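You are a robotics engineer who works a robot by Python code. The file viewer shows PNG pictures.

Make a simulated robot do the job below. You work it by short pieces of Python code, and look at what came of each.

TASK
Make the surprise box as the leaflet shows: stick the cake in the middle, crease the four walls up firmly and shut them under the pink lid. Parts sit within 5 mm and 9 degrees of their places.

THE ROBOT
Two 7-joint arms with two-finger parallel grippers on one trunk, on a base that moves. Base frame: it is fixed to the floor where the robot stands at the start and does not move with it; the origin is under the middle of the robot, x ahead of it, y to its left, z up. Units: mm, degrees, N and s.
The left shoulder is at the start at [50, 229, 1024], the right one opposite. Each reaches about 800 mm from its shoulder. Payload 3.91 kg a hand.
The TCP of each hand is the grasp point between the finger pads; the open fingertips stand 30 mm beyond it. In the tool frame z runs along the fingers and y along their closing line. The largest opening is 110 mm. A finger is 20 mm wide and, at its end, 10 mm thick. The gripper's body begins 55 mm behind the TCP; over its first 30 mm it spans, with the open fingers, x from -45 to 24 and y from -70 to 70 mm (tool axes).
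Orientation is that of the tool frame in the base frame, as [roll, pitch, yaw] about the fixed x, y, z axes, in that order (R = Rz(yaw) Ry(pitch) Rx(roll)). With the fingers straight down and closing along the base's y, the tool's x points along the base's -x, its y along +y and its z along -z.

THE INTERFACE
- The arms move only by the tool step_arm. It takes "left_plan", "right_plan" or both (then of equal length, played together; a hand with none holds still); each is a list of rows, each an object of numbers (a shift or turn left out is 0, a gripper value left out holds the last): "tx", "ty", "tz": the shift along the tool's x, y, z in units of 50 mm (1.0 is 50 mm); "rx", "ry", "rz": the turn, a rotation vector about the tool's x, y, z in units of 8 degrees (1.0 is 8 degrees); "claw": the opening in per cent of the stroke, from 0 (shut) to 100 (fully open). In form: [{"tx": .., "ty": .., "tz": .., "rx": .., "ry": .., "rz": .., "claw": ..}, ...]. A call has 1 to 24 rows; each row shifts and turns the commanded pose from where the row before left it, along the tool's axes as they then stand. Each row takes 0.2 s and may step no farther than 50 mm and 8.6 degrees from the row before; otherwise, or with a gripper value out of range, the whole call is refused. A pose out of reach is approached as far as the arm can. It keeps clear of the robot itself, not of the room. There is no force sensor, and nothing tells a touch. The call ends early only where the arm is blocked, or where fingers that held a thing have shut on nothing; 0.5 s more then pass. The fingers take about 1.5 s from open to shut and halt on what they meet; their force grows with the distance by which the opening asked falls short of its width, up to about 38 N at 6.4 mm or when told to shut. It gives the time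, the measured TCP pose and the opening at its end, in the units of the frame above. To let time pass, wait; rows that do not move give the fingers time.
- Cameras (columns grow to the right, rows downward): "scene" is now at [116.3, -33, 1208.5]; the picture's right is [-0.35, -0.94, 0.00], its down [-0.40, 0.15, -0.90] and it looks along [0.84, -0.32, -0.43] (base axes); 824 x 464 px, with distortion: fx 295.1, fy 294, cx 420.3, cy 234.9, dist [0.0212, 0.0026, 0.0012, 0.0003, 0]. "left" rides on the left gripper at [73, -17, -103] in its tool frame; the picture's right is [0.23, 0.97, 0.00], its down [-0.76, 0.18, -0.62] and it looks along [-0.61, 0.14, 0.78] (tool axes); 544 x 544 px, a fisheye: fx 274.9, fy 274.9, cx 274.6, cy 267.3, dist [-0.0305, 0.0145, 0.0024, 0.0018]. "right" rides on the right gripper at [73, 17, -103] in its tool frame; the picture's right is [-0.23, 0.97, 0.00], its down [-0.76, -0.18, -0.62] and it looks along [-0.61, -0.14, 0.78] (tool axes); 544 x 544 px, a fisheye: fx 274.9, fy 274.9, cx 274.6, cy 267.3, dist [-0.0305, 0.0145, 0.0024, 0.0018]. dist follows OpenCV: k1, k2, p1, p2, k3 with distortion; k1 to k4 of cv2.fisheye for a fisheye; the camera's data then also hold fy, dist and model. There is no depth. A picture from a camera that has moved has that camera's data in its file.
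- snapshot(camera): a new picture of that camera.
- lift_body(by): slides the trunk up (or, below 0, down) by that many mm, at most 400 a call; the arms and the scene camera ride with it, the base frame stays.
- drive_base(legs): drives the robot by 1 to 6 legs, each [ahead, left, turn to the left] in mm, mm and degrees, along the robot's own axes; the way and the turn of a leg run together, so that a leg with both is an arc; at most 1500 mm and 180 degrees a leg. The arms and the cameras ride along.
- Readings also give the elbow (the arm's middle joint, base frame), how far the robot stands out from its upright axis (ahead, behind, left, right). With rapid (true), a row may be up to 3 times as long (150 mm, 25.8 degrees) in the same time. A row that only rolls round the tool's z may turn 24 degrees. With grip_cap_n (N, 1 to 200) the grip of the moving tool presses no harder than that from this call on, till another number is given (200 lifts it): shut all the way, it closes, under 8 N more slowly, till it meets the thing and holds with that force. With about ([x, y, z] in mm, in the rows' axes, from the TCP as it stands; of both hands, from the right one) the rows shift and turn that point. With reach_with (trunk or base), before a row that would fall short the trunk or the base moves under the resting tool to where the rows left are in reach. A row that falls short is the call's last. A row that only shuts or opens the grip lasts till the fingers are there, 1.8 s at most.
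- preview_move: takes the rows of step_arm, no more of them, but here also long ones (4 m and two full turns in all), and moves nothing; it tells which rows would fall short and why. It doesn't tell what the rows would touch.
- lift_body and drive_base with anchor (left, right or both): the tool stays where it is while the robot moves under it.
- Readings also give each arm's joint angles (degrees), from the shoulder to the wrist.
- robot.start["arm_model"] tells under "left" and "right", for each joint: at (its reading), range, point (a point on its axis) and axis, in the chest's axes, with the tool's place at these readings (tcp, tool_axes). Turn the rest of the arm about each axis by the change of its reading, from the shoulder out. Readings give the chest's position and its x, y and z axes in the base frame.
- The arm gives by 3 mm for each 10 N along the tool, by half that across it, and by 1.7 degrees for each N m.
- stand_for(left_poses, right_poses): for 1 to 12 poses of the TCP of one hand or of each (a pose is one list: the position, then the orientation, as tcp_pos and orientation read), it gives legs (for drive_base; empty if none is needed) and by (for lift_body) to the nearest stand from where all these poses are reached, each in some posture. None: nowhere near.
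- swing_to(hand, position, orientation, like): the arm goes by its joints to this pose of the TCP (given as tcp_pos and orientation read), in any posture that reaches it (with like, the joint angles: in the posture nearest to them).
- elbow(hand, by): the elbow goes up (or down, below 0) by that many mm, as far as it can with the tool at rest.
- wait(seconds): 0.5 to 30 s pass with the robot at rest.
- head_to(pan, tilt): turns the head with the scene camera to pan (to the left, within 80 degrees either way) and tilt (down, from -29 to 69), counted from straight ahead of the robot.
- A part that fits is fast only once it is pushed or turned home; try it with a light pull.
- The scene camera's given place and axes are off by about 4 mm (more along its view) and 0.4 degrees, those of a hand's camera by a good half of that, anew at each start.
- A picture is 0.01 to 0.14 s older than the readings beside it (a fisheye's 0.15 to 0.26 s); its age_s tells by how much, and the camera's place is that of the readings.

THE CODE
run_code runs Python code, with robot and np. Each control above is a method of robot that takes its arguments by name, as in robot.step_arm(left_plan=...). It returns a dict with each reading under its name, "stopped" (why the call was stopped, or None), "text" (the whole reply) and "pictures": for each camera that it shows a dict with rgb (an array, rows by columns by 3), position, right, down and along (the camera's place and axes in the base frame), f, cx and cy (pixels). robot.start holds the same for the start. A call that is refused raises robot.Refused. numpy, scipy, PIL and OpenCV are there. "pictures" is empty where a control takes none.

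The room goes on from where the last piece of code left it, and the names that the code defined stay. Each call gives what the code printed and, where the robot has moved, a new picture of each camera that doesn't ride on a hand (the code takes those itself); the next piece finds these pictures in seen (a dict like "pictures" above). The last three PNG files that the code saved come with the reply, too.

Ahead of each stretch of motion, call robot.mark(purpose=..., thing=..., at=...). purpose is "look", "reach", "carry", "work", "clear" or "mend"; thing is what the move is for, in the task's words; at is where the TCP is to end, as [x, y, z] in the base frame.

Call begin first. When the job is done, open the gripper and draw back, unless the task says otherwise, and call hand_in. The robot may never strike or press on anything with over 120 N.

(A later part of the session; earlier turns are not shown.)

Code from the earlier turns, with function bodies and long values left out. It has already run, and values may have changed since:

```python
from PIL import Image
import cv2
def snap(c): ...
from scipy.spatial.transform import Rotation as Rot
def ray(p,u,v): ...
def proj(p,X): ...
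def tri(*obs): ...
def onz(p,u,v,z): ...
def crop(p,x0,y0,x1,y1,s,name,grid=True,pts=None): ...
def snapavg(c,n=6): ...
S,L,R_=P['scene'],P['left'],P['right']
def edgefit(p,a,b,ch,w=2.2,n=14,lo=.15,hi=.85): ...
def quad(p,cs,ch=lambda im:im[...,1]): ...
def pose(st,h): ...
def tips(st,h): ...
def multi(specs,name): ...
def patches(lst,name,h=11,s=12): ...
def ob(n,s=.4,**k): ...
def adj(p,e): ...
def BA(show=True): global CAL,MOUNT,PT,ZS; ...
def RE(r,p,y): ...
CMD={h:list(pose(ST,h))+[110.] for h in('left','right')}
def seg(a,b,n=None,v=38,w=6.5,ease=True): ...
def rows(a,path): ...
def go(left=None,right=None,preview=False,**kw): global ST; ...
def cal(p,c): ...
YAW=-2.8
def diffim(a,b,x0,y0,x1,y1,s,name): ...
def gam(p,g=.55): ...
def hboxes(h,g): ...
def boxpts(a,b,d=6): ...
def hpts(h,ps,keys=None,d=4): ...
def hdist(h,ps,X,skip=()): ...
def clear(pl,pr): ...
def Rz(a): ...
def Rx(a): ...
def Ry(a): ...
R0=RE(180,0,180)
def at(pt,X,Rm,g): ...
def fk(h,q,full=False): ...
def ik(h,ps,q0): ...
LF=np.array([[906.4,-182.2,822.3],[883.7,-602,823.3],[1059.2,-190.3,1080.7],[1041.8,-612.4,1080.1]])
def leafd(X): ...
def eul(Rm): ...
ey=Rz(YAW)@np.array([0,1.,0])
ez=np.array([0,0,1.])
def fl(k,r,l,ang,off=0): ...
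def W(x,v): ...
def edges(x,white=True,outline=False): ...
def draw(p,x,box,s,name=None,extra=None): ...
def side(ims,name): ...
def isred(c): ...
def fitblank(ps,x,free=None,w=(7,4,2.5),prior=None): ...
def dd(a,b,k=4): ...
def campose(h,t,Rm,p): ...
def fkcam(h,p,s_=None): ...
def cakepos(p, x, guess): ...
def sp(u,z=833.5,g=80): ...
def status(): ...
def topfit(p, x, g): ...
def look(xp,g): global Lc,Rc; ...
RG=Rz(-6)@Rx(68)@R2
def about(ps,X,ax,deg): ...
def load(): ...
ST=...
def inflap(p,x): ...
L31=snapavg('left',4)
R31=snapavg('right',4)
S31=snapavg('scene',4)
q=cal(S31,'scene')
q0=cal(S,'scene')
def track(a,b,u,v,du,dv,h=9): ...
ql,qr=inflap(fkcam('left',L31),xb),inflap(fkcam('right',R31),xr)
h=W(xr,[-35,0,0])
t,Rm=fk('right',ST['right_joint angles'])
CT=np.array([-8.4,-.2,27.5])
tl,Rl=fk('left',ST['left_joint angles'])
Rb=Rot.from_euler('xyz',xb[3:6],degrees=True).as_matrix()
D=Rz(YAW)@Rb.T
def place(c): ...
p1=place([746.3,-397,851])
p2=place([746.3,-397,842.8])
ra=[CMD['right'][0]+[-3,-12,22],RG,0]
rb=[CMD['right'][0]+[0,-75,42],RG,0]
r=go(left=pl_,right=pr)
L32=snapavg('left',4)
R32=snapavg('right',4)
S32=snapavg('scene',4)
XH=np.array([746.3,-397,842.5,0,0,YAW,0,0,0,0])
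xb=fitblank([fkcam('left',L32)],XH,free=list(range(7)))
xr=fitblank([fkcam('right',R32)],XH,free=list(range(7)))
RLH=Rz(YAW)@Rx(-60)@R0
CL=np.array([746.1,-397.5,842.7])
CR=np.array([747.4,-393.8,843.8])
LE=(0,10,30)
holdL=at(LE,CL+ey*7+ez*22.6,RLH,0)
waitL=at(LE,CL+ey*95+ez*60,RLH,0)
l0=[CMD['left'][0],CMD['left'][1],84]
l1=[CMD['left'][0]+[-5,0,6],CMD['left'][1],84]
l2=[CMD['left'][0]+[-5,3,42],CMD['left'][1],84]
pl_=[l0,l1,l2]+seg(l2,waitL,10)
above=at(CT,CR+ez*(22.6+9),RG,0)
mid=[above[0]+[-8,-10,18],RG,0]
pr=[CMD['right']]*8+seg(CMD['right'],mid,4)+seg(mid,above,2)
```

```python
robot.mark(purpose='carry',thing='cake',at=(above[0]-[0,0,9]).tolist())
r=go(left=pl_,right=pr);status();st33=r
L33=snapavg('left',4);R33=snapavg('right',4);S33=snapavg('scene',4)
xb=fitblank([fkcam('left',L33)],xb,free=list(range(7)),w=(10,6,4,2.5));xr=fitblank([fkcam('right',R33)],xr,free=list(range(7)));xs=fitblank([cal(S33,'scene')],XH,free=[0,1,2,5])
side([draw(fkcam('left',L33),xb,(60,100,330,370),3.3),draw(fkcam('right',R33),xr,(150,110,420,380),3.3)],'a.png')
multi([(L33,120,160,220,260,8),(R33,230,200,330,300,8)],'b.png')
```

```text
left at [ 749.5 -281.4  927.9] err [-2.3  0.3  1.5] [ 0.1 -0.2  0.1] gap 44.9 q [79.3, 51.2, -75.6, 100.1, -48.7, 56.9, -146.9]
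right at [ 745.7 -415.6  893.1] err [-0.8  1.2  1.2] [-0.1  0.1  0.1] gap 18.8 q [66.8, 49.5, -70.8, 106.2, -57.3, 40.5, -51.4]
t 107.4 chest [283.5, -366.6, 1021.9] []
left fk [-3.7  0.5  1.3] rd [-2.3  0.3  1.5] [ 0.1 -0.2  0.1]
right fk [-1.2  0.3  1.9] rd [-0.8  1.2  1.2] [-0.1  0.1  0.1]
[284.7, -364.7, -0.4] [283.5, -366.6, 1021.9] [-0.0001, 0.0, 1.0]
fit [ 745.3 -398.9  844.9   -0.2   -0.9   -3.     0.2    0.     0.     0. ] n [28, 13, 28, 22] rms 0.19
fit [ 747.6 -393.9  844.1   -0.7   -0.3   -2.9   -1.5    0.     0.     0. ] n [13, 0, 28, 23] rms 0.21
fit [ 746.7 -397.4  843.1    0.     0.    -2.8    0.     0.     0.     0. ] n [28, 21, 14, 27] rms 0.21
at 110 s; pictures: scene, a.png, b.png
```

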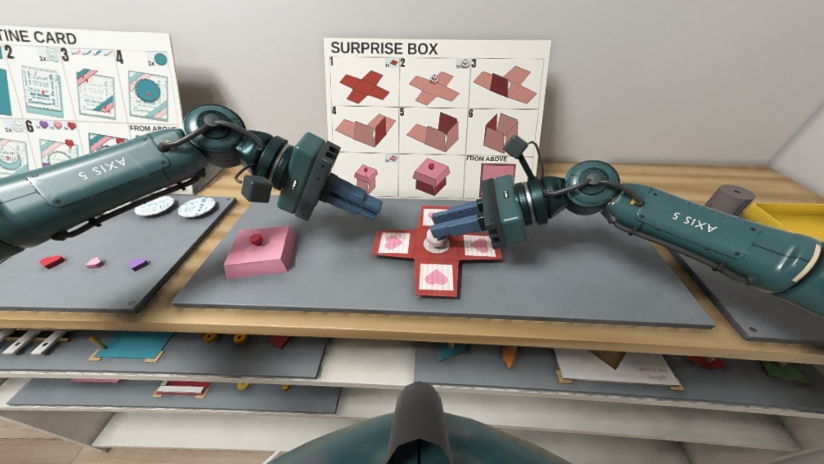

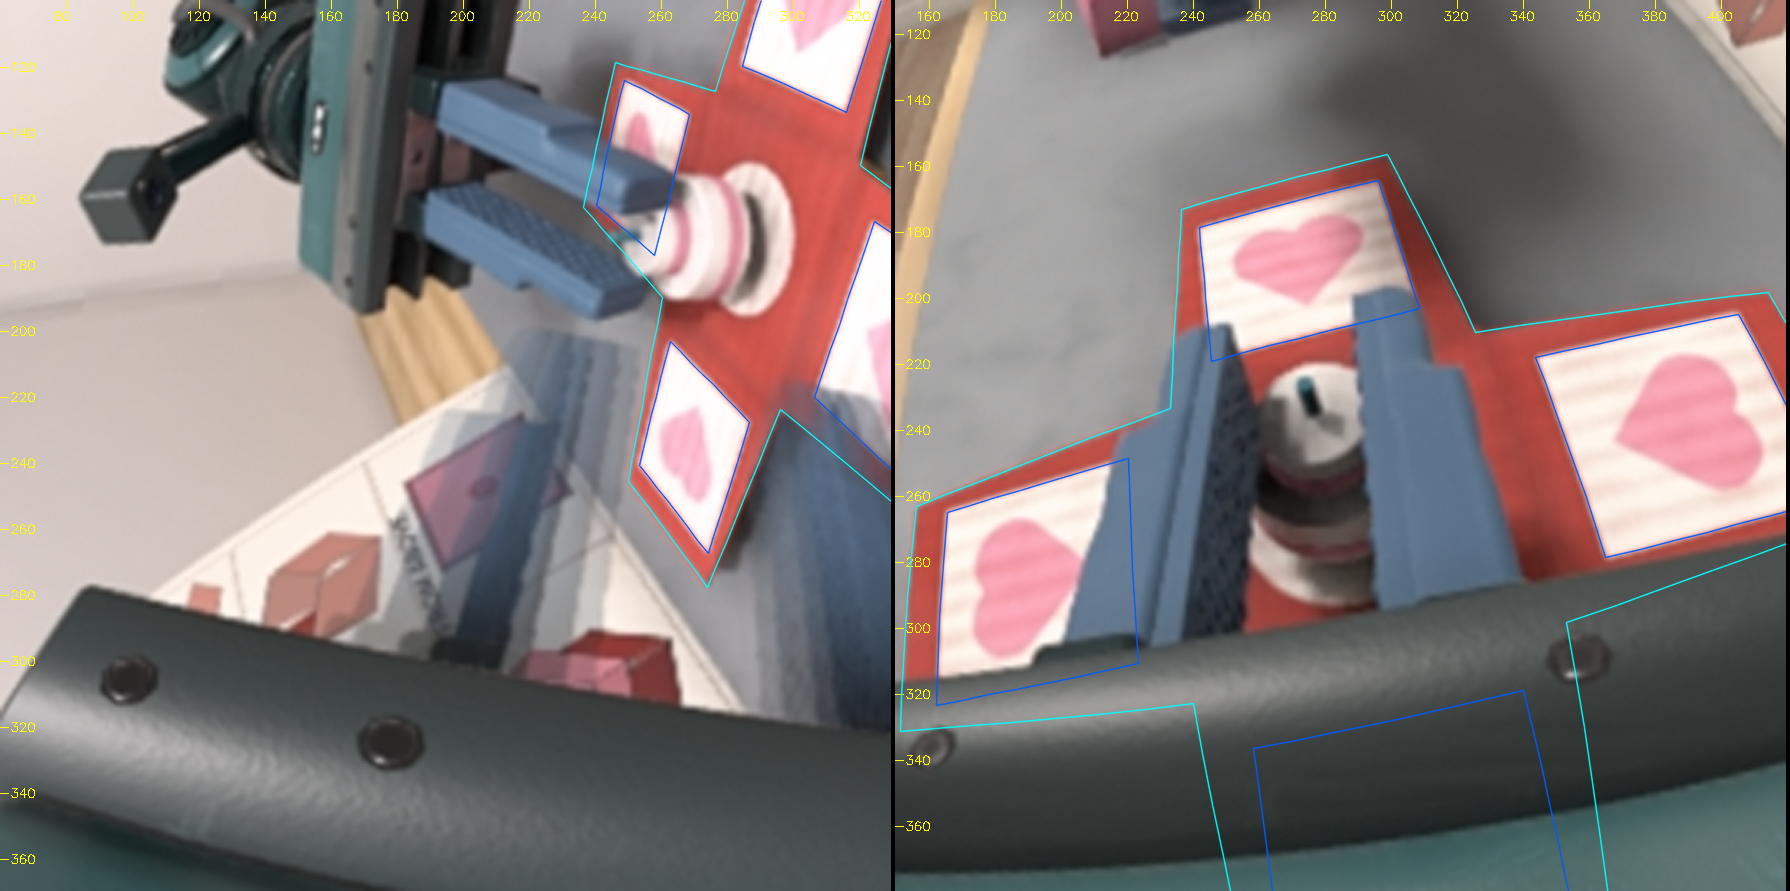

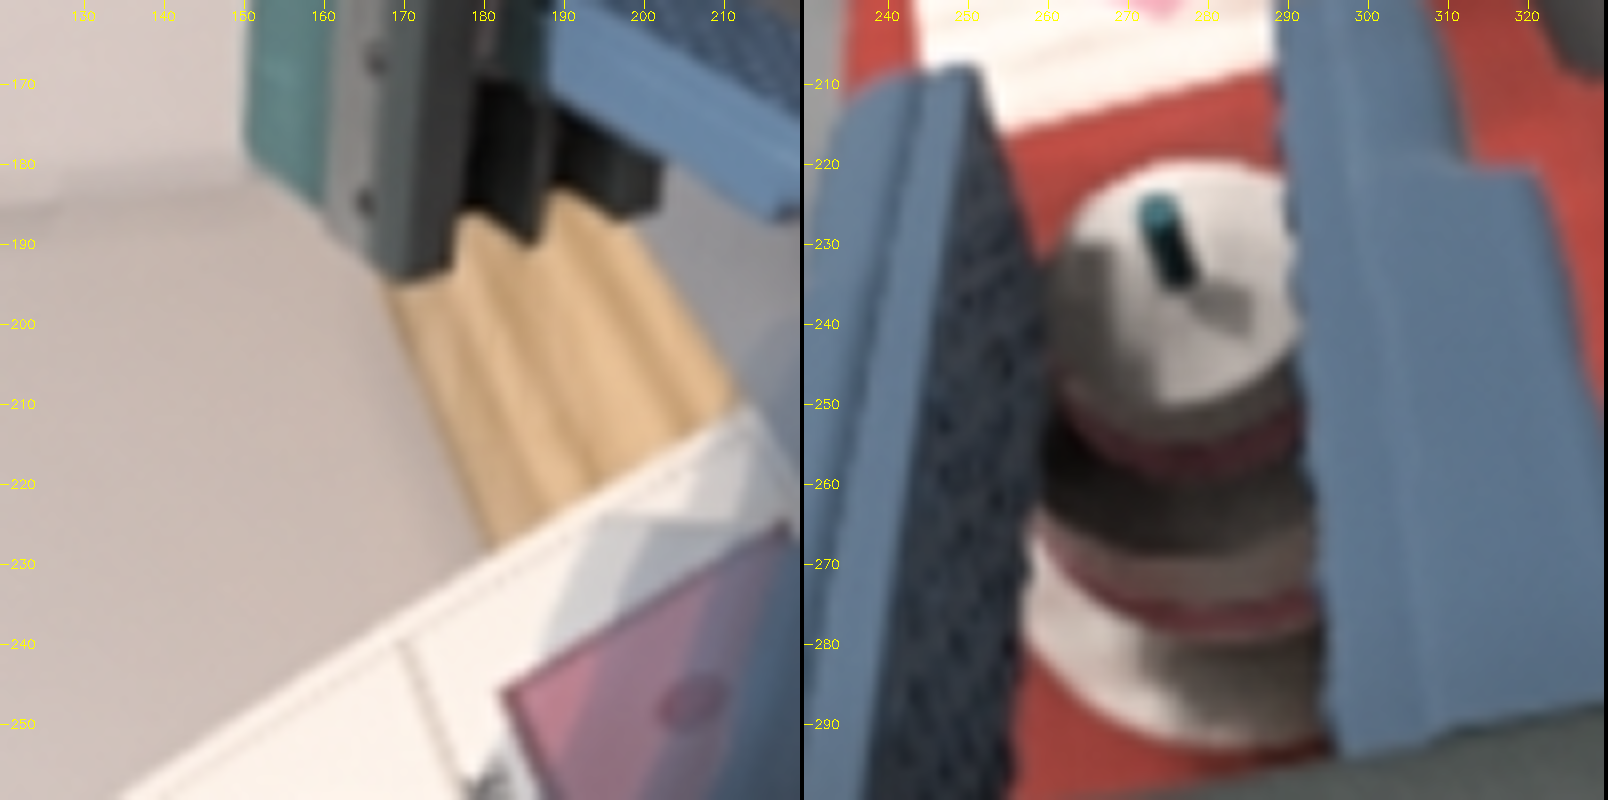

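```python
L33=snapavg('left',5)
def inblank(p,x): return inflap(p,np.r_[x[:6],0,0,0,0])
def rings(p,c,box,s):
    x0,y0,x1,y1=box;crop(p,x0,y0,x1,y1,s,'_t.bmp');im=np.array(Image.open('_t.bmp'));a=np.linspace(0,2*np.pi,40)
    for r_,z,col,cc in((17,0,(0,200,0),c),(16.7,12.6,(0,200,0),c),(10.5,22.6,(0,200,0),c),(1.2,30.9,(0,200,0),c),(22,0,(0,0,255),(0,0,0))):
        uv=(proj(p,np.c_[r_*np.cos(a),r_*np.sin(a),0*a+z]+cc)-[x0-.5,y0-.5])*s;cv2.polylines(im,[uv.round().astype(np.int32)],False,col,1,cv2.LINE_AA)
    return im
ql,qr,qs=inblank(fkcam('left',L33),xb),inblank(fkcam('right',R33),xr),inblank(cal(S33,'scene'),xs)
c=np.array([0,0,9.])
side([rings(ql,c,(238,140,308,205),9),rings(qr,c,(245,210,305,300),7),rings(qs,c,(416,220,456,262),14)],'a.png')
print(tri((ql,247.8,171.7),(qr,273.8,226)))
```

```text
(array([ 0.8,  0.1, 38.8]), [0.4, 0.4])
at 110 s; pictures: a.png
```

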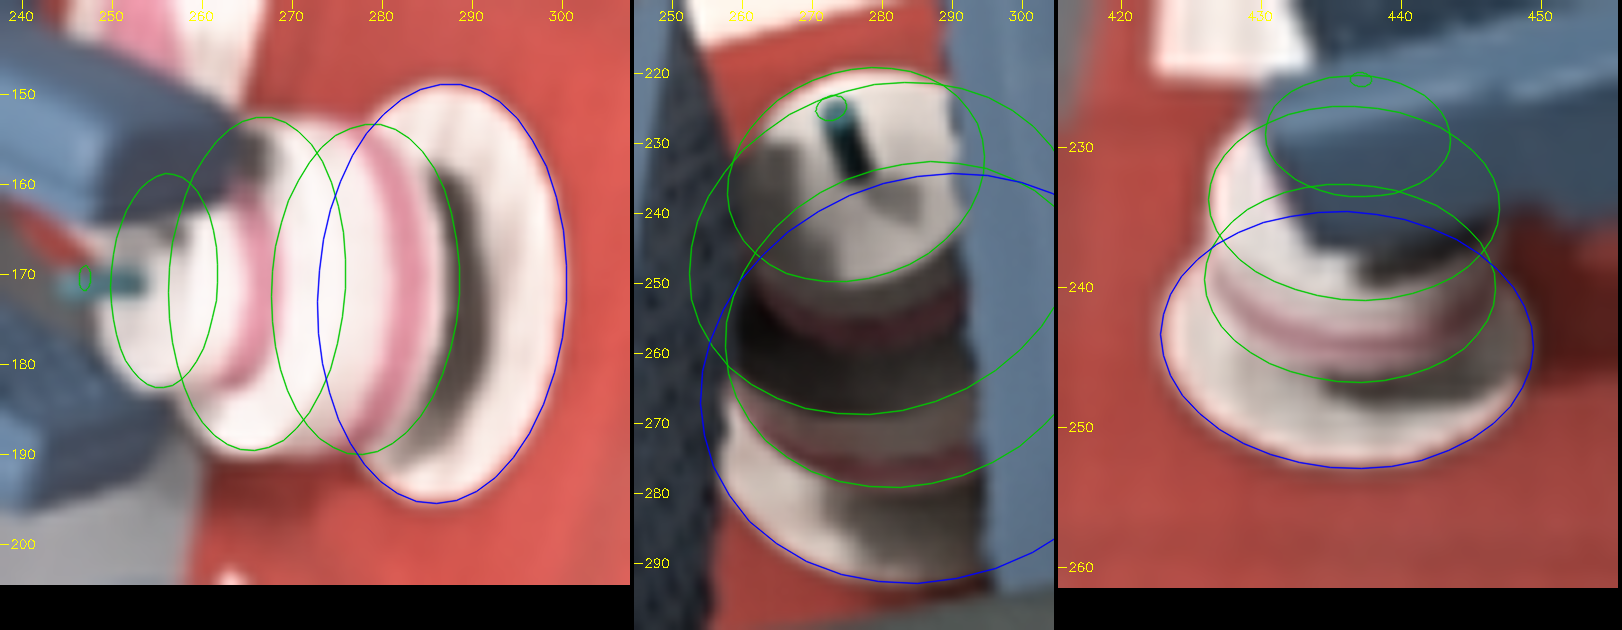

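```python
touch=[CMD['right'][0]+[-.3,.7,-10],RG,0];press=[touch[0]-[0,0,4],RG,0]
robot.mark(purpose='work',thing='cake, pressed on in the middle',at=touch[0].tolist())
r=go(right=seg(CMD['right'],[touch[0]+[0,0,1],RG,0],2)+seg([touch[0]+[0,0,1],RG,0],press,3)+[press]*7);status()
L34=snapavg('left',4);st34=r
r=go(right=seg(press,[touch[0]+[0,0,3],RG,0],3));status()
L35=snapavg('left',4);st35=r
x34=fitblank([fkcam('left',L34,st34)],xb,free=list(range(6)));x35=fitblank([fkcam('left',L35)],xb+[0,0,2,0,0,0,0,0,0,0],free=list(range(6)))
side([rings(inblank(fkcam('left',L34,st34),x34),np.zeros(3),(238,140,308,205),8),rings(inblank(fkcam('left',L35),x35),np.zeros(3),(238,140,308,205),8)],'a.png')
multi([(dd(L34,L35,2),200,60,400,290,4)],'b.png')
```

```text
right at [ 746.1 -416.5  884.3] err [-0.1 -0.4  6.4] [ 0.4 -0.3 -0.1] gap 18.8 q [64.9, 49.4, -70.6, 105.8, -57.1, 39.9, -53.5]
t 112.5 chest [283.0, -366.6, 1021.9] []
left fk [-4.1  0.4  1.1] rd [-2.8  0.1  1.6] [ 0.1 -0.1 -0.1]
right fk [-1.5 -0.8  4.8] rd [-0.1 -0.4  6.4] [ 0.4 -0.3 -0.1]
[284.7, -364.7, -0.4] [283.0, -366.6, 1021.9] [-0.0008, 0.0, 1.0]
right at [ 746.7 -417.   887. ] err [ 0.5 -0.9  2.1] [ 0.   0.1 -0. ] gap 18.8 q [65.7, 49.3, -70.8, 105.9, -57.5, 40.3, -52.3]
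t 113.4 chest [283.6, -366.6, 1021.8] []
left fk [-3.4  0.4  1.3] rd [-2.3  0.1  1.5] [ 0.1 -0.1 -0.1]
right fk [-1.1 -0.   0.6] rd [ 0.5 -0.9  2.1] [ 0.   0.1 -0. ]
[284.7, -364.7, -0.4] [283.6, -366.6, 1021.8] [0.0, 0.0, 1.0]
fit [ 746.5 -399.3  843.4   -0.3   -0.6   -3.1    0.2    0.     0.     0. ] n [28, 17, 0, 28] rms 0.18
fit [ 746.2 -399.5  844.6   -0.4   -0.7   -3.1    0.2    0.     0.     0. ] n [28, 17, 0, 28] rms 0.18
at 113 s; pictures: scene, a.png, b.png
```

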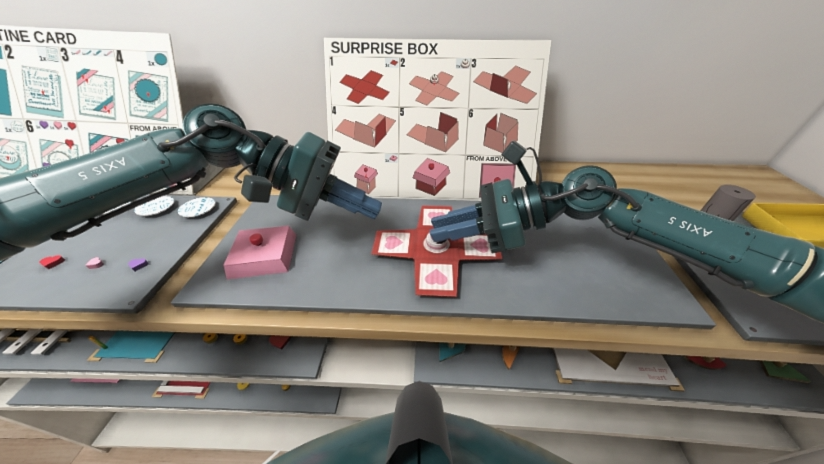

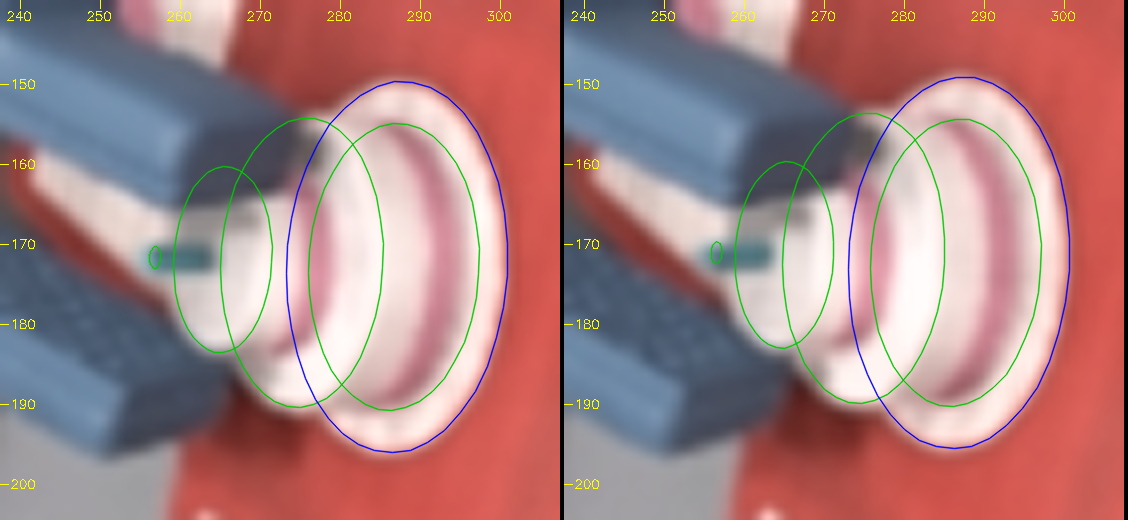

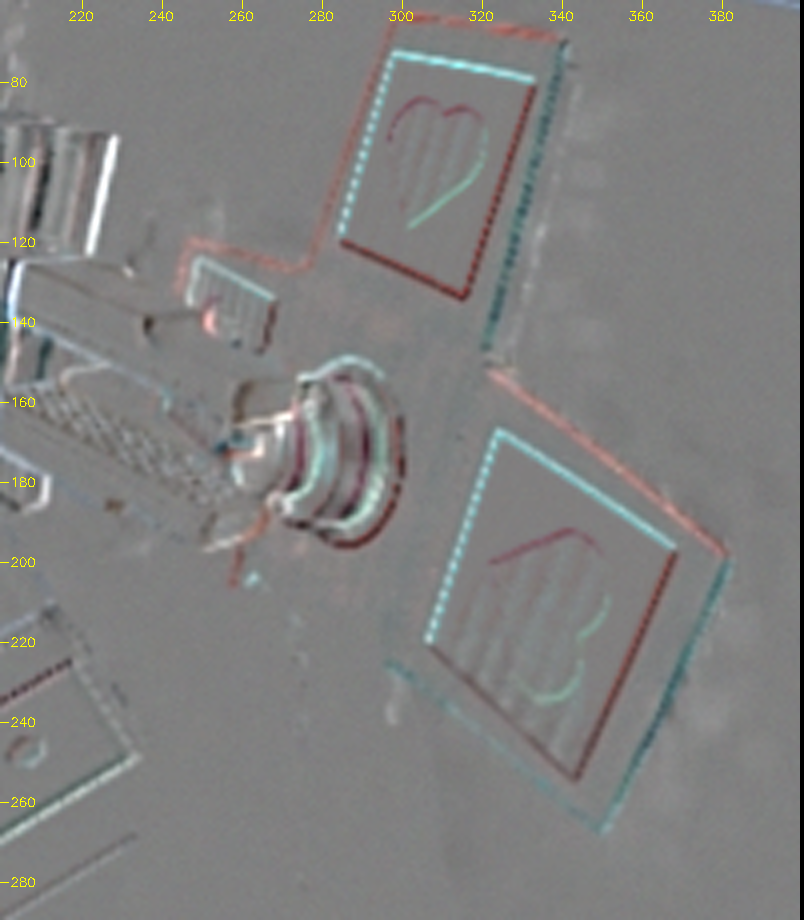

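```python
r=go(right=seg(CMD['right'],[touch[0]+[0,0,7],RG,0],2));status()
L36=snapavg('left',4);st36=r
x36=fitblank([fkcam('left',L36)],x35+[0,0,2,0,0,0,0,0,0,0],free=list(range(6)))
multi([(dd(L35,L36,2),200,60,400,290,4),(L36,230,130,320,220,8)],'b.png')
```

```text
right at [ 745.8 -417.3  890.6] err [-0.4 -1.2  1.7] [ 0.   0.1 -0. ] gap 18.8 q [66.2, 49.5, -70.7, 106.3, -57.5, 40.4, -51.6]
t 114.3 chest [283.6, -366.7, 1021.9] []
left fk [-3.5  0.3  0.7] rd [-2.3  0.1  1.4] [ 0.1 -0.1 -0.1]
right fk [-2.1 -0.3  1.3] rd [-0.4 -1.2  1.7] [ 0.   0.1 -0. ]
[284.7, -364.7, -0.4] [283.6, -366.7, 1021.9] [0.0, 0.0, 1.0]
fit [ 746.  -399.4  843.8   -0.3   -0.6   -3.1    0.2    0.     0.     0. ] n [28, 15, 0, 28] rms 0.19
at 114 s; pictures: scene, b.png
```

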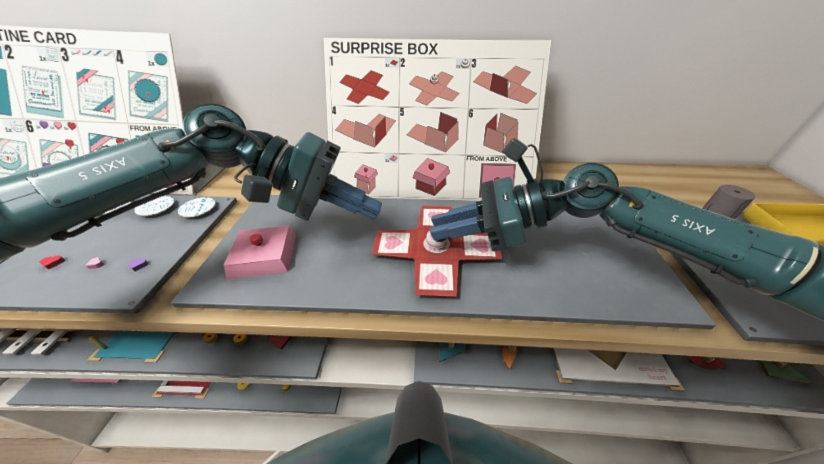

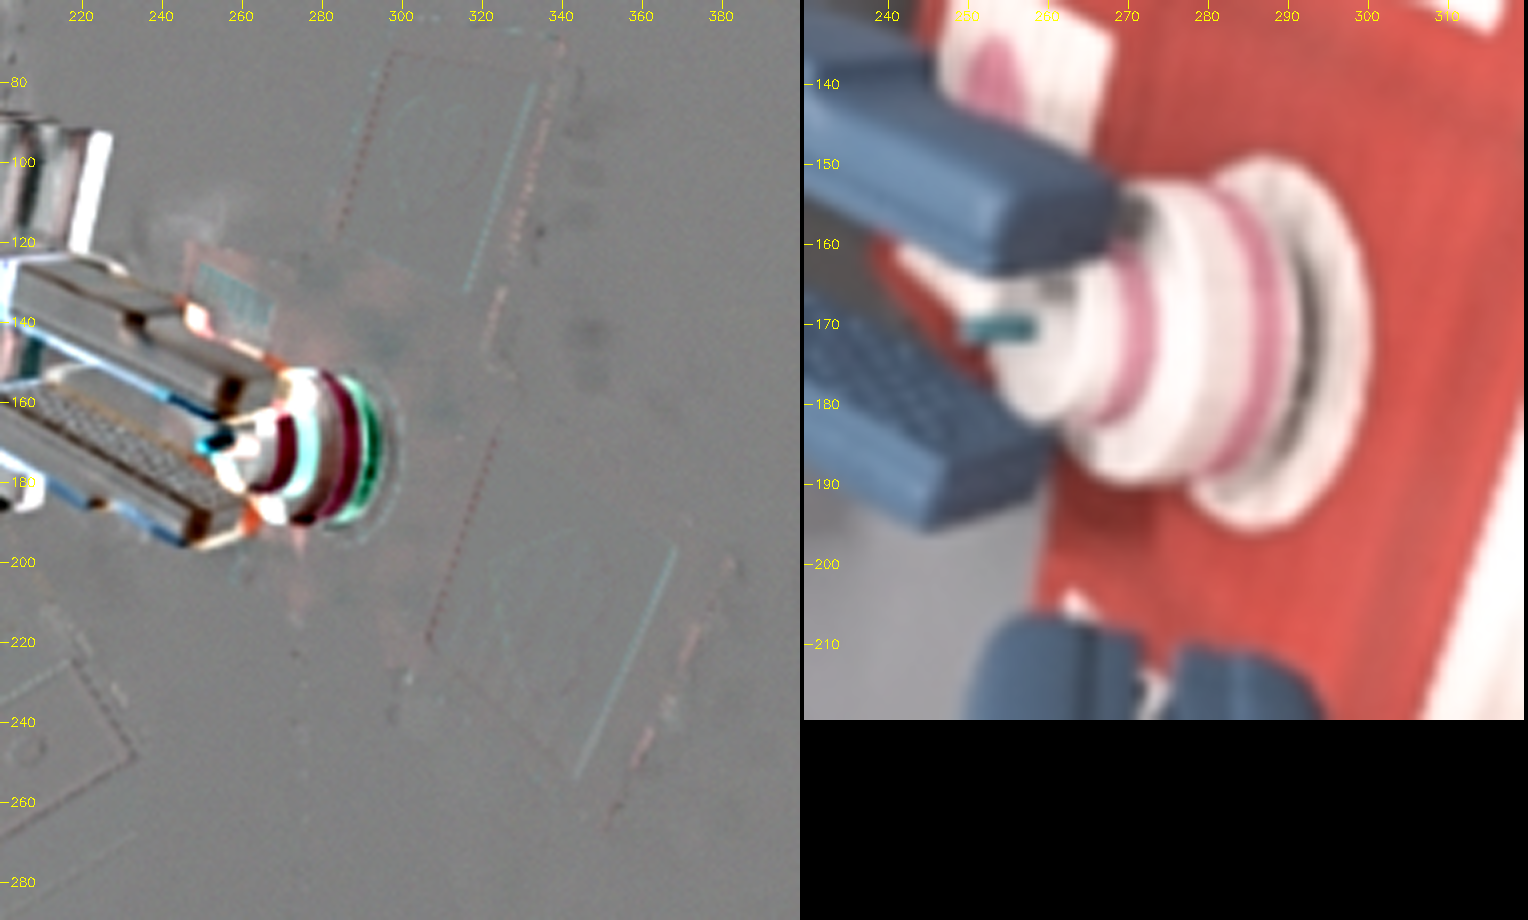

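```python
R36=snapavg('right',6);S36=snapavg('scene',10)
def rect(p,name=None,s=2.6):
    W_,H_=int(421*s),int(300*s);u,v=np.meshgrid(np.linspace(0,1,W_),np.linspace(1,0,H_))
    X=LF[0]*((1-u)*(1-v))[...,None]+LF[1]*(u*(1-v))[...,None]+LF[2]*((1-u)*v)[...,None]+LF[3]*(u*v)[...,None]
    uv=proj(p,X.reshape(-1,3)).reshape(H_,W_,2).astype(np.float32);return cv2.remap(p['rgb'],uv[...,0],uv[...,1],cv2.INTER_CUBIC)
Image.fromarray(R36['rgb']).resize((1088,1088),Image.LANCZOS).save('a.png')
crop(S36,325,50,475,115,11,'b.png',grid=False)
crop(R_,30,110,260,300,6,'c.png',grid=False)
```

```text
at 114 s; pictures: a.png, b.png, c.png
```

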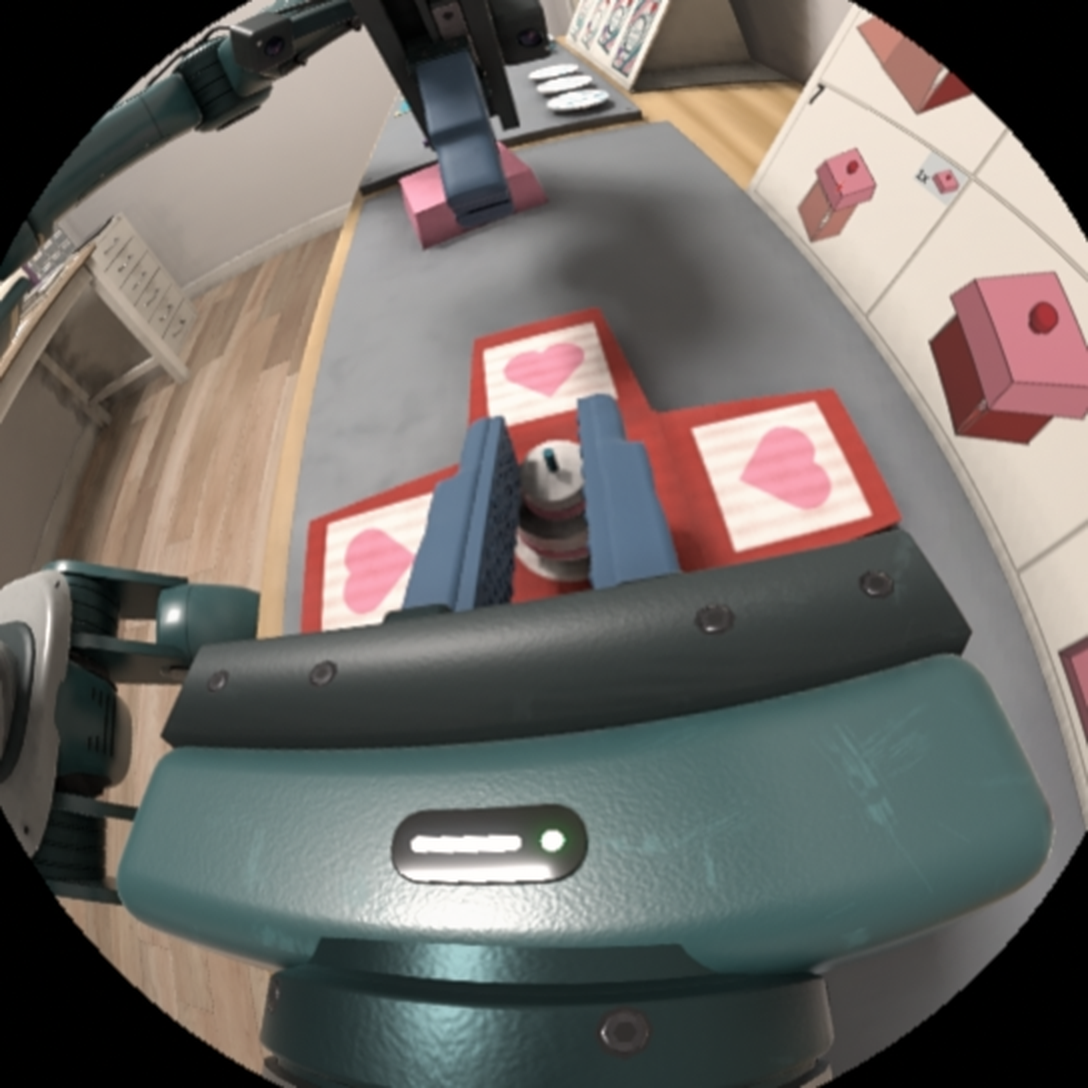

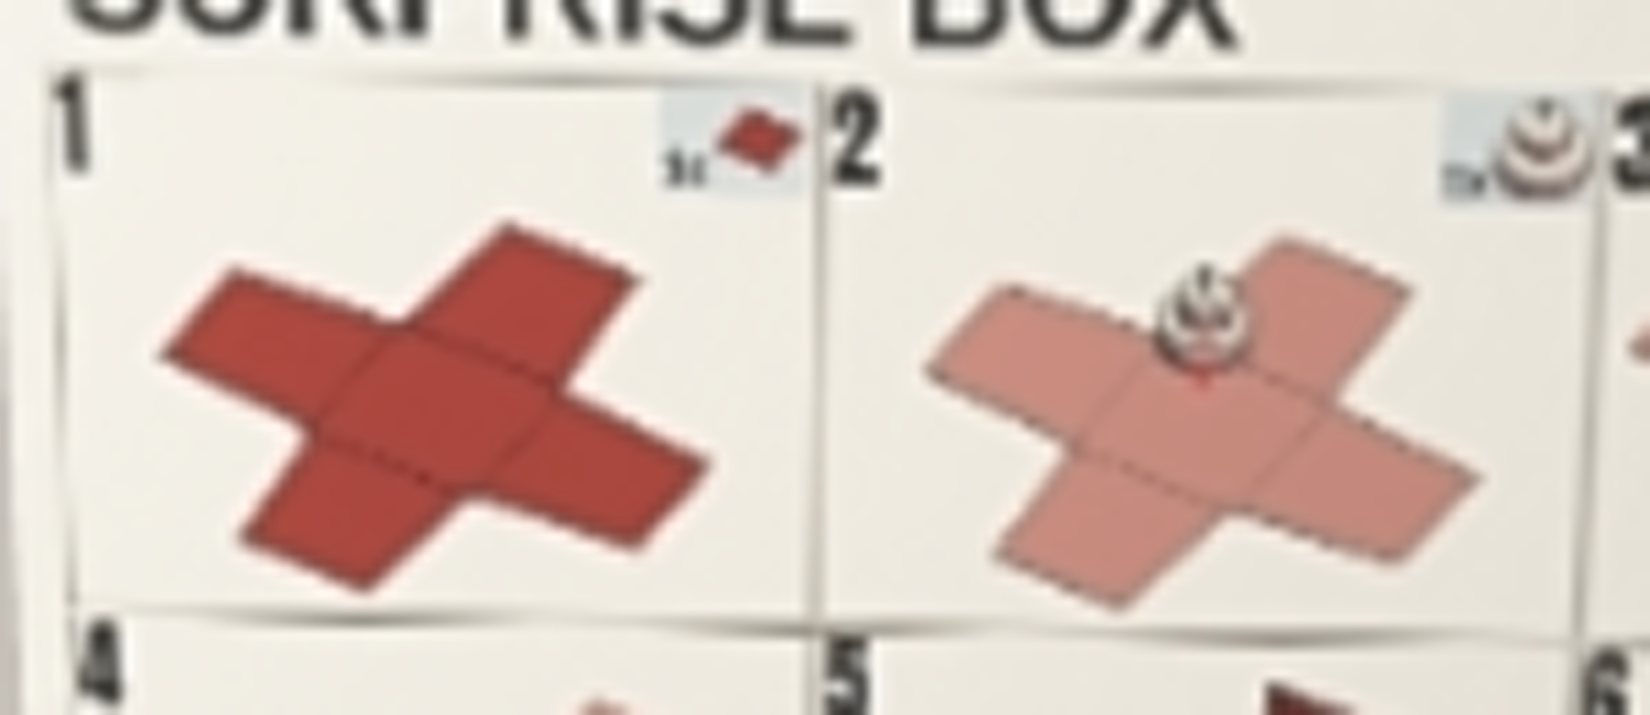

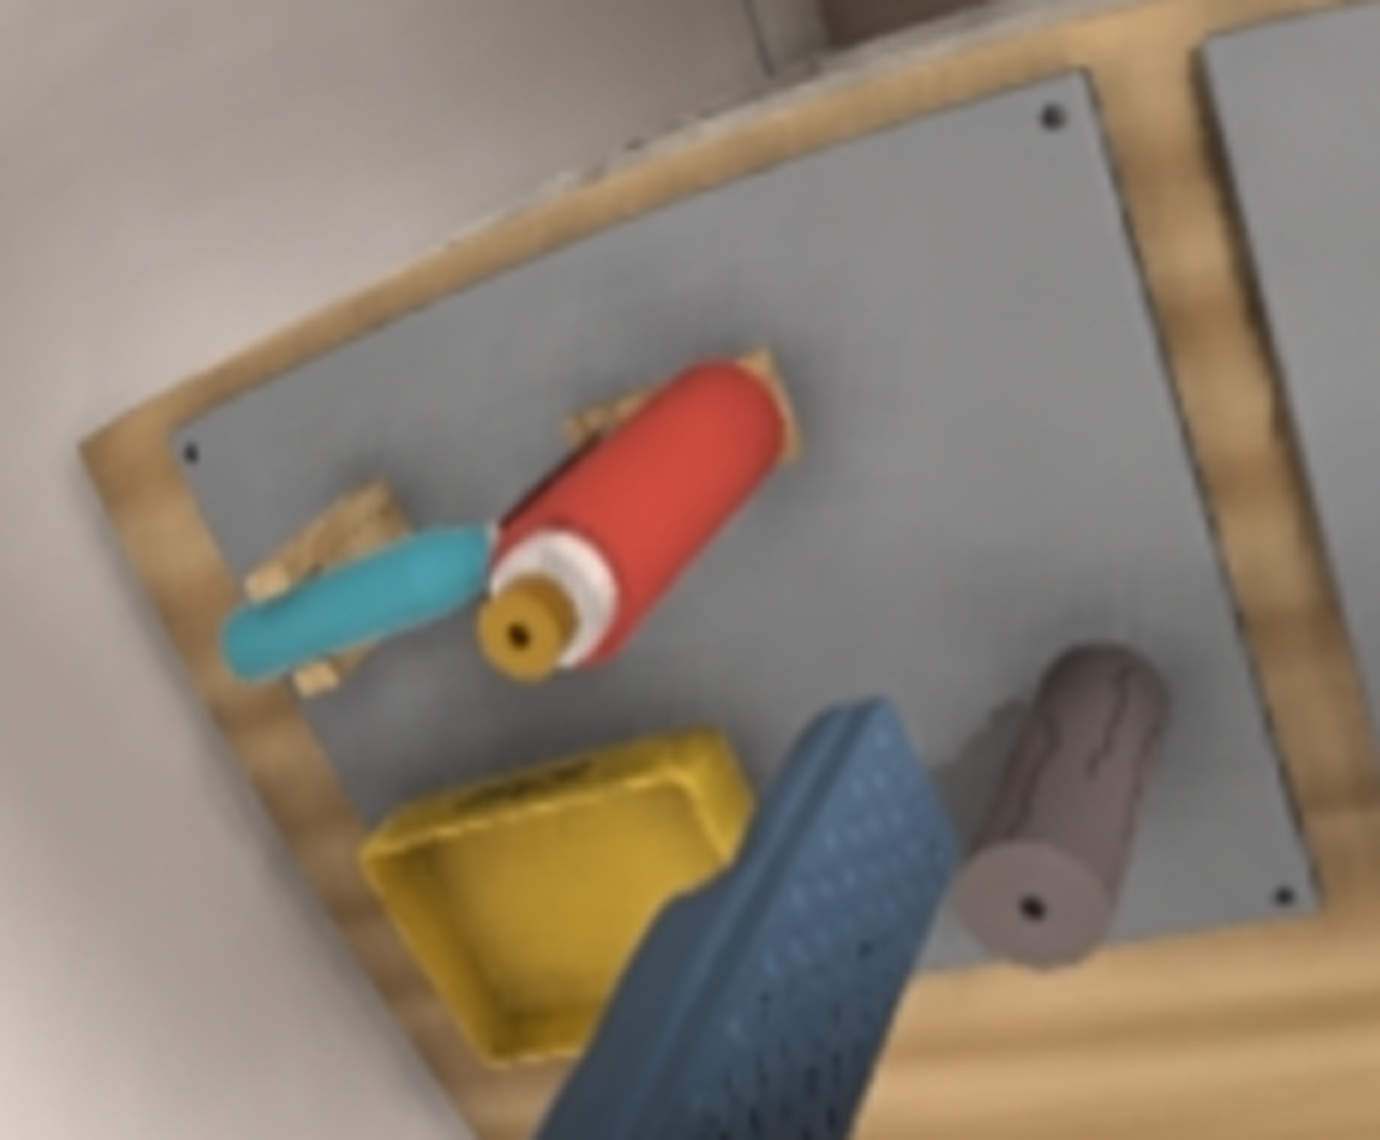

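```python
touch=[touch[0]+[0,.3,1],RG,0];press=[touch[0]-[0,0,8],RG,0];up=[touch[0]+[0,0,14],RG,0]
robot.mark(purpose='work',thing='cake, pressed on in the middle',at=touch[0].tolist())
r=go(right=seg(CMD['right'],up,2)+seg(up,[touch[0]+[0,0,1],RG,0],3)+seg([touch[0]+[0,0,1],RG,0],press,4)+[press]*15);status()
L37=snapavg('left',4);R37=snapavg('right',3);st37=r
r=go(right=seg(press,[touch[0]+[0,0,5],RG,0],4));status()
L38=snapavg('left',4);R38=snapavg('right',3);st38=r
x37=fitblank([fkcam('left',L37,st37)],x36,free=list(range(6)));x38=fitblank([fkcam('left',L38)],x36+[0,0,2,0,0,0,0,0,0,0],free=list(range(6)))
multi([(L37,230,130,320,220,8),(L38,230,130,320,220,8)],'a.png')
multi([(dd(L37,L38,2),200,60,400,290,4)],'b.png')
```

```text
right at [ 746.7 -416.6  882.7] err [ 0.5 -0.8  7.8] [ 0.7 -0.3  0. ] gap 18.8 q [64.4, 49.2, -70.1, 105.7, -57.0, 40.0, -53.8]
t 119.1 chest [283.5, -366.7, 1022.3] []
left fk [-3.5  0.3  1.7] rd [-3.3  1.1  0.9] [ 0.1 -0.2 -0.1]
right fk [-1.1 -0.3  8.6] rd [ 0.5 -0.8  7.8] [ 0.7 -0.3  0. ]
[284.7, -364.7, -0.4] [283.5, -366.7, 1022.3] [-0.0013, -0.0001, 1.0]
right at [ 746.4 -416.9  889.5] err [ 0.2 -1.1  1.6] [-0.1  0.1  0.2] gap 18.8 q [66.7, 49.4, -71.8, 105.9, -56.7, 39.9, -52.6]
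t 120.2 chest [284.9, -366.8, 1023.7] []
left fk [-2.1  0.1  2. ] rd [-1.9  0.9  1.6] [ 0.1 -0.1 -0.1]
right fk [0.3 0.  1.3] rd [ 0.2 -1.1  1.6] [-0.1  0.1  0.2]
[284.7, -364.7, -0.4] [284.9, -366.8, 1023.7] [-0.0001, 0.0, 1.0]
fit [ 748.1 -399.4  845.1   -0.3   -0.6   -3.1    0.2    0.     0.     0. ] n [28, 17, 0, 28] rms 0.18
fit [ 747.9 -398.9  845.2   -0.4   -0.7   -3.1    0.2    0.     0.     0. ] n [28, 17, 0, 28] rms 0.18
at 120 s; pictures: scene, a.png, b.png
```

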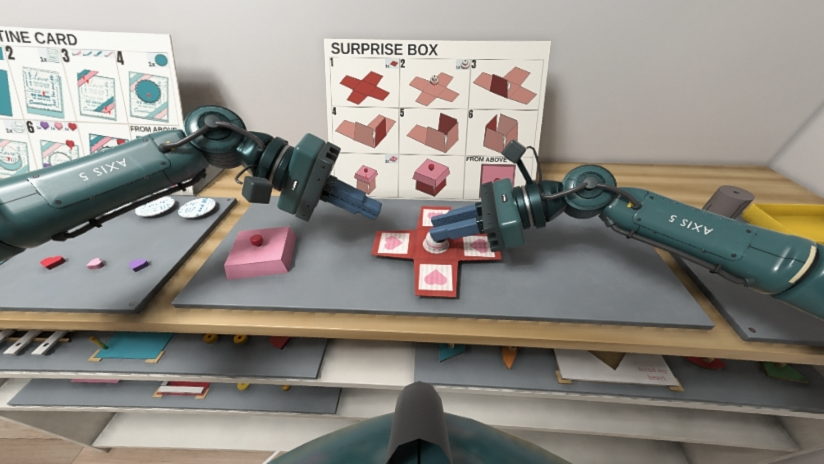

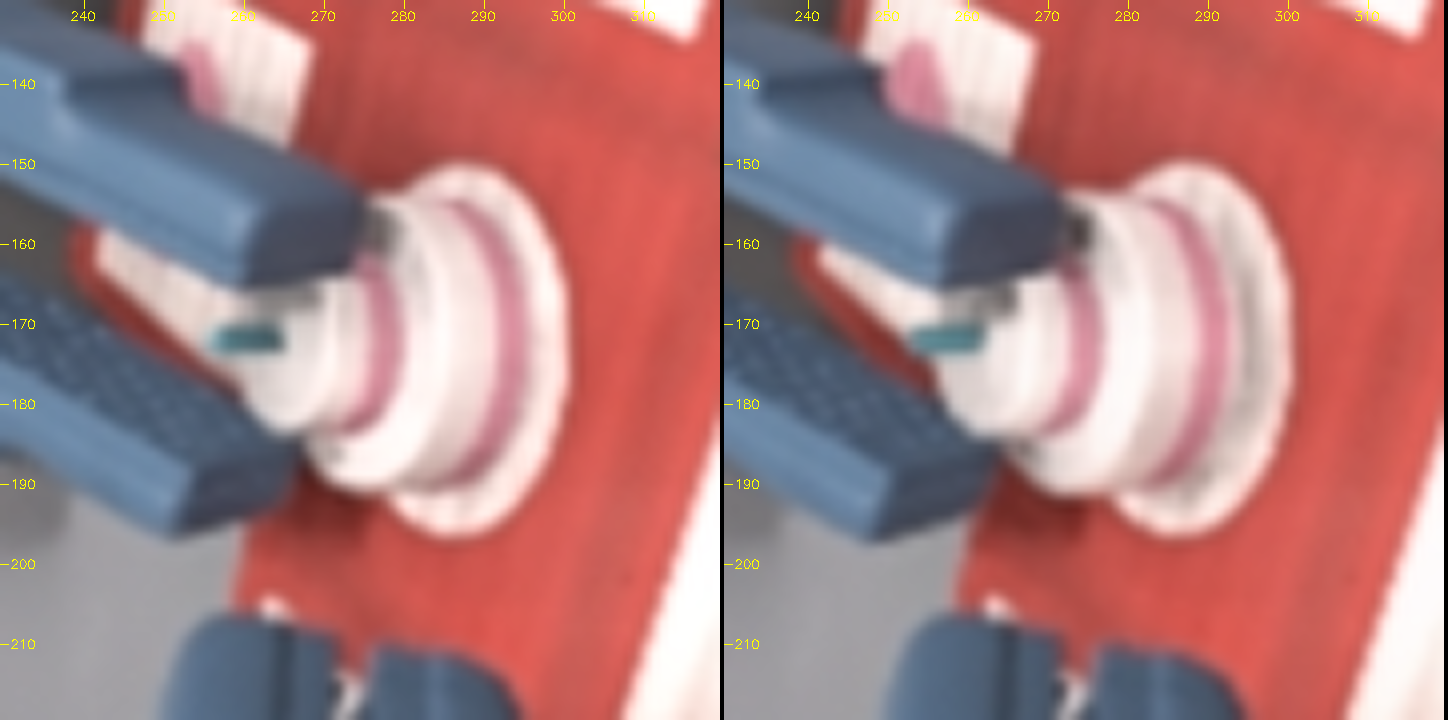

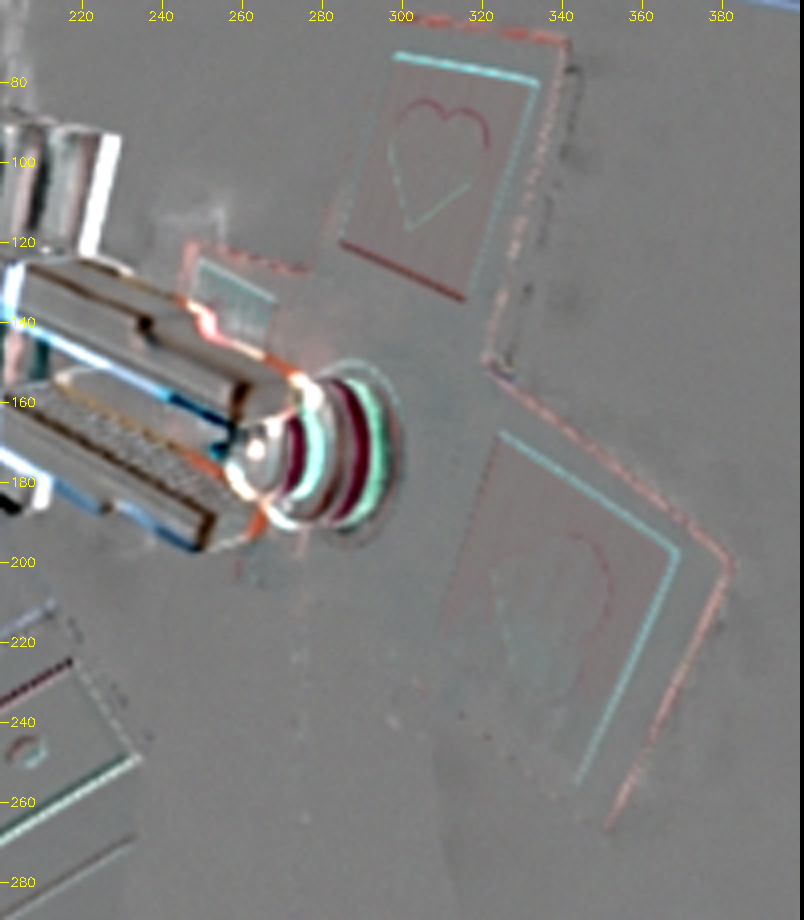

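```python
robot.mark(purpose='work',thing='cake, pressed on in the middle',at=touch[0].tolist())
dn=[touch[0]+[0,0,-.5],RG,0]
r=go(right=seg(CMD['right'],dn,3)+[[dn[0],RG,46]]);status()
L39=snapavg('left',4);R39=snapavg('right',4)
xb=fitblank([fkcam('left',L39)],x38,free=list(range(6)));xr=fitblank([fkcam('right',R39)],xr,free=list(range(6)))
side([rings(inblank(fkcam('left',L39),xb),np.zeros(3),(238,140,308,205),9),rings(inblank(fkcam('right',R39),xr),np.zeros(3),(240,205,320,295),7)],'a.png')
OFL=np.array([-2.2,.3,1.7])
CL=np.array([747.,-398.3,843.7])
holdL=at(LE,CL+ey*7.5+ez*22.6-OFL,RLH,0);upL=[holdL[0]+ey*2+ez*9,RLH,0]
print(clear([holdL[0]+OFL,RLH,0],[pose(ST,'right')[0]+[0,-2,0],RG,46]))
r=go(left=seg(CMD['left'],upL,4));status()
L40=snapavg('left',4);R40=snapavg('right',4);S40=snapavg('scene',4)
multi([(L40,210,150,350,270,5),(R40,210,160,350,300,4.5)],'b.png');crop(S40,390,195,490,270,10,'c.png')
xb=fitblank([fkcam('left',L40)],xb,free=list(range(6)))
t,Rm=fk('left',ST['left_joint angles']);print(Rz(-YAW)@(t+Rm@np.array(LE)-xb[:3]))
```

```text
right at [ 746.6 -415.8  882.4] err [0.4 0.  0. ] [-0.1  0.1 -0. ] gap 45.9 q [65.9, 49.4, -71.8, 105.7, -56.7, 39.6, -53.4]
t 121.5 chest [284.9, -366.8, 1023.8] []
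left fk [-2.1  0.1  2.1] rd [-1.9  0.9  1.5] [ 0.1 -0.1 -0.1]
right fk [ 0.5 -0.6  1.3] rd [0.4 0.  0. ] [-0.1  0.1 -0. ]
[284.7, -364.7, -0.4] [284.9, -366.8, 1023.8] [0.0, 0.0, 1.0]
fit [ 748.  -398.8  845.3   -0.2   -0.7   -2.9    0.2    0.     0.     0. ] n [28, 13, 0, 28] rms 0.19
fit [ 748.8 -393.5  845.3   -0.7   -0.7   -3.2   -1.5    0.     0.     0. ] n [11, 0, 21, 28] rms 0.2
(10.6, 'tip+', 'L')
left at [ 748.7 -367.6  900.1] err [-2.   0.6  2.8] [ 0.1 -0.1 -0.1] gap 0.8 q [79.4, 39.2, -81.2, 98.7, -56.0, 46.5, -140.4]
t 122.8 chest [284.9, -366.8, 1023.8] []
left fk [-1.5 -0.6  2.2] rd [-2.   0.6  2.8] [ 0.1 -0.1 -0.1]
right fk [ 0.6 -0.6  1.1] rd [0.4 0.  0.1] [-0.1  0.1 -0. ]
[284.7, -364.7, -0.4] [284.9, -366.8, 1023.8] [0.0, 0.0001, 1.0]
fit [ 748.4 -398.2  844.6   -0.1   -0.6   -3.     0.2    0.     0.     0. ] n [27, 10, 0, 22] rms 0.22
[-0.62496056  8.50014067 31.1071205 ]
at 123 s; pictures: scene, a.png, b.png, c.png
```

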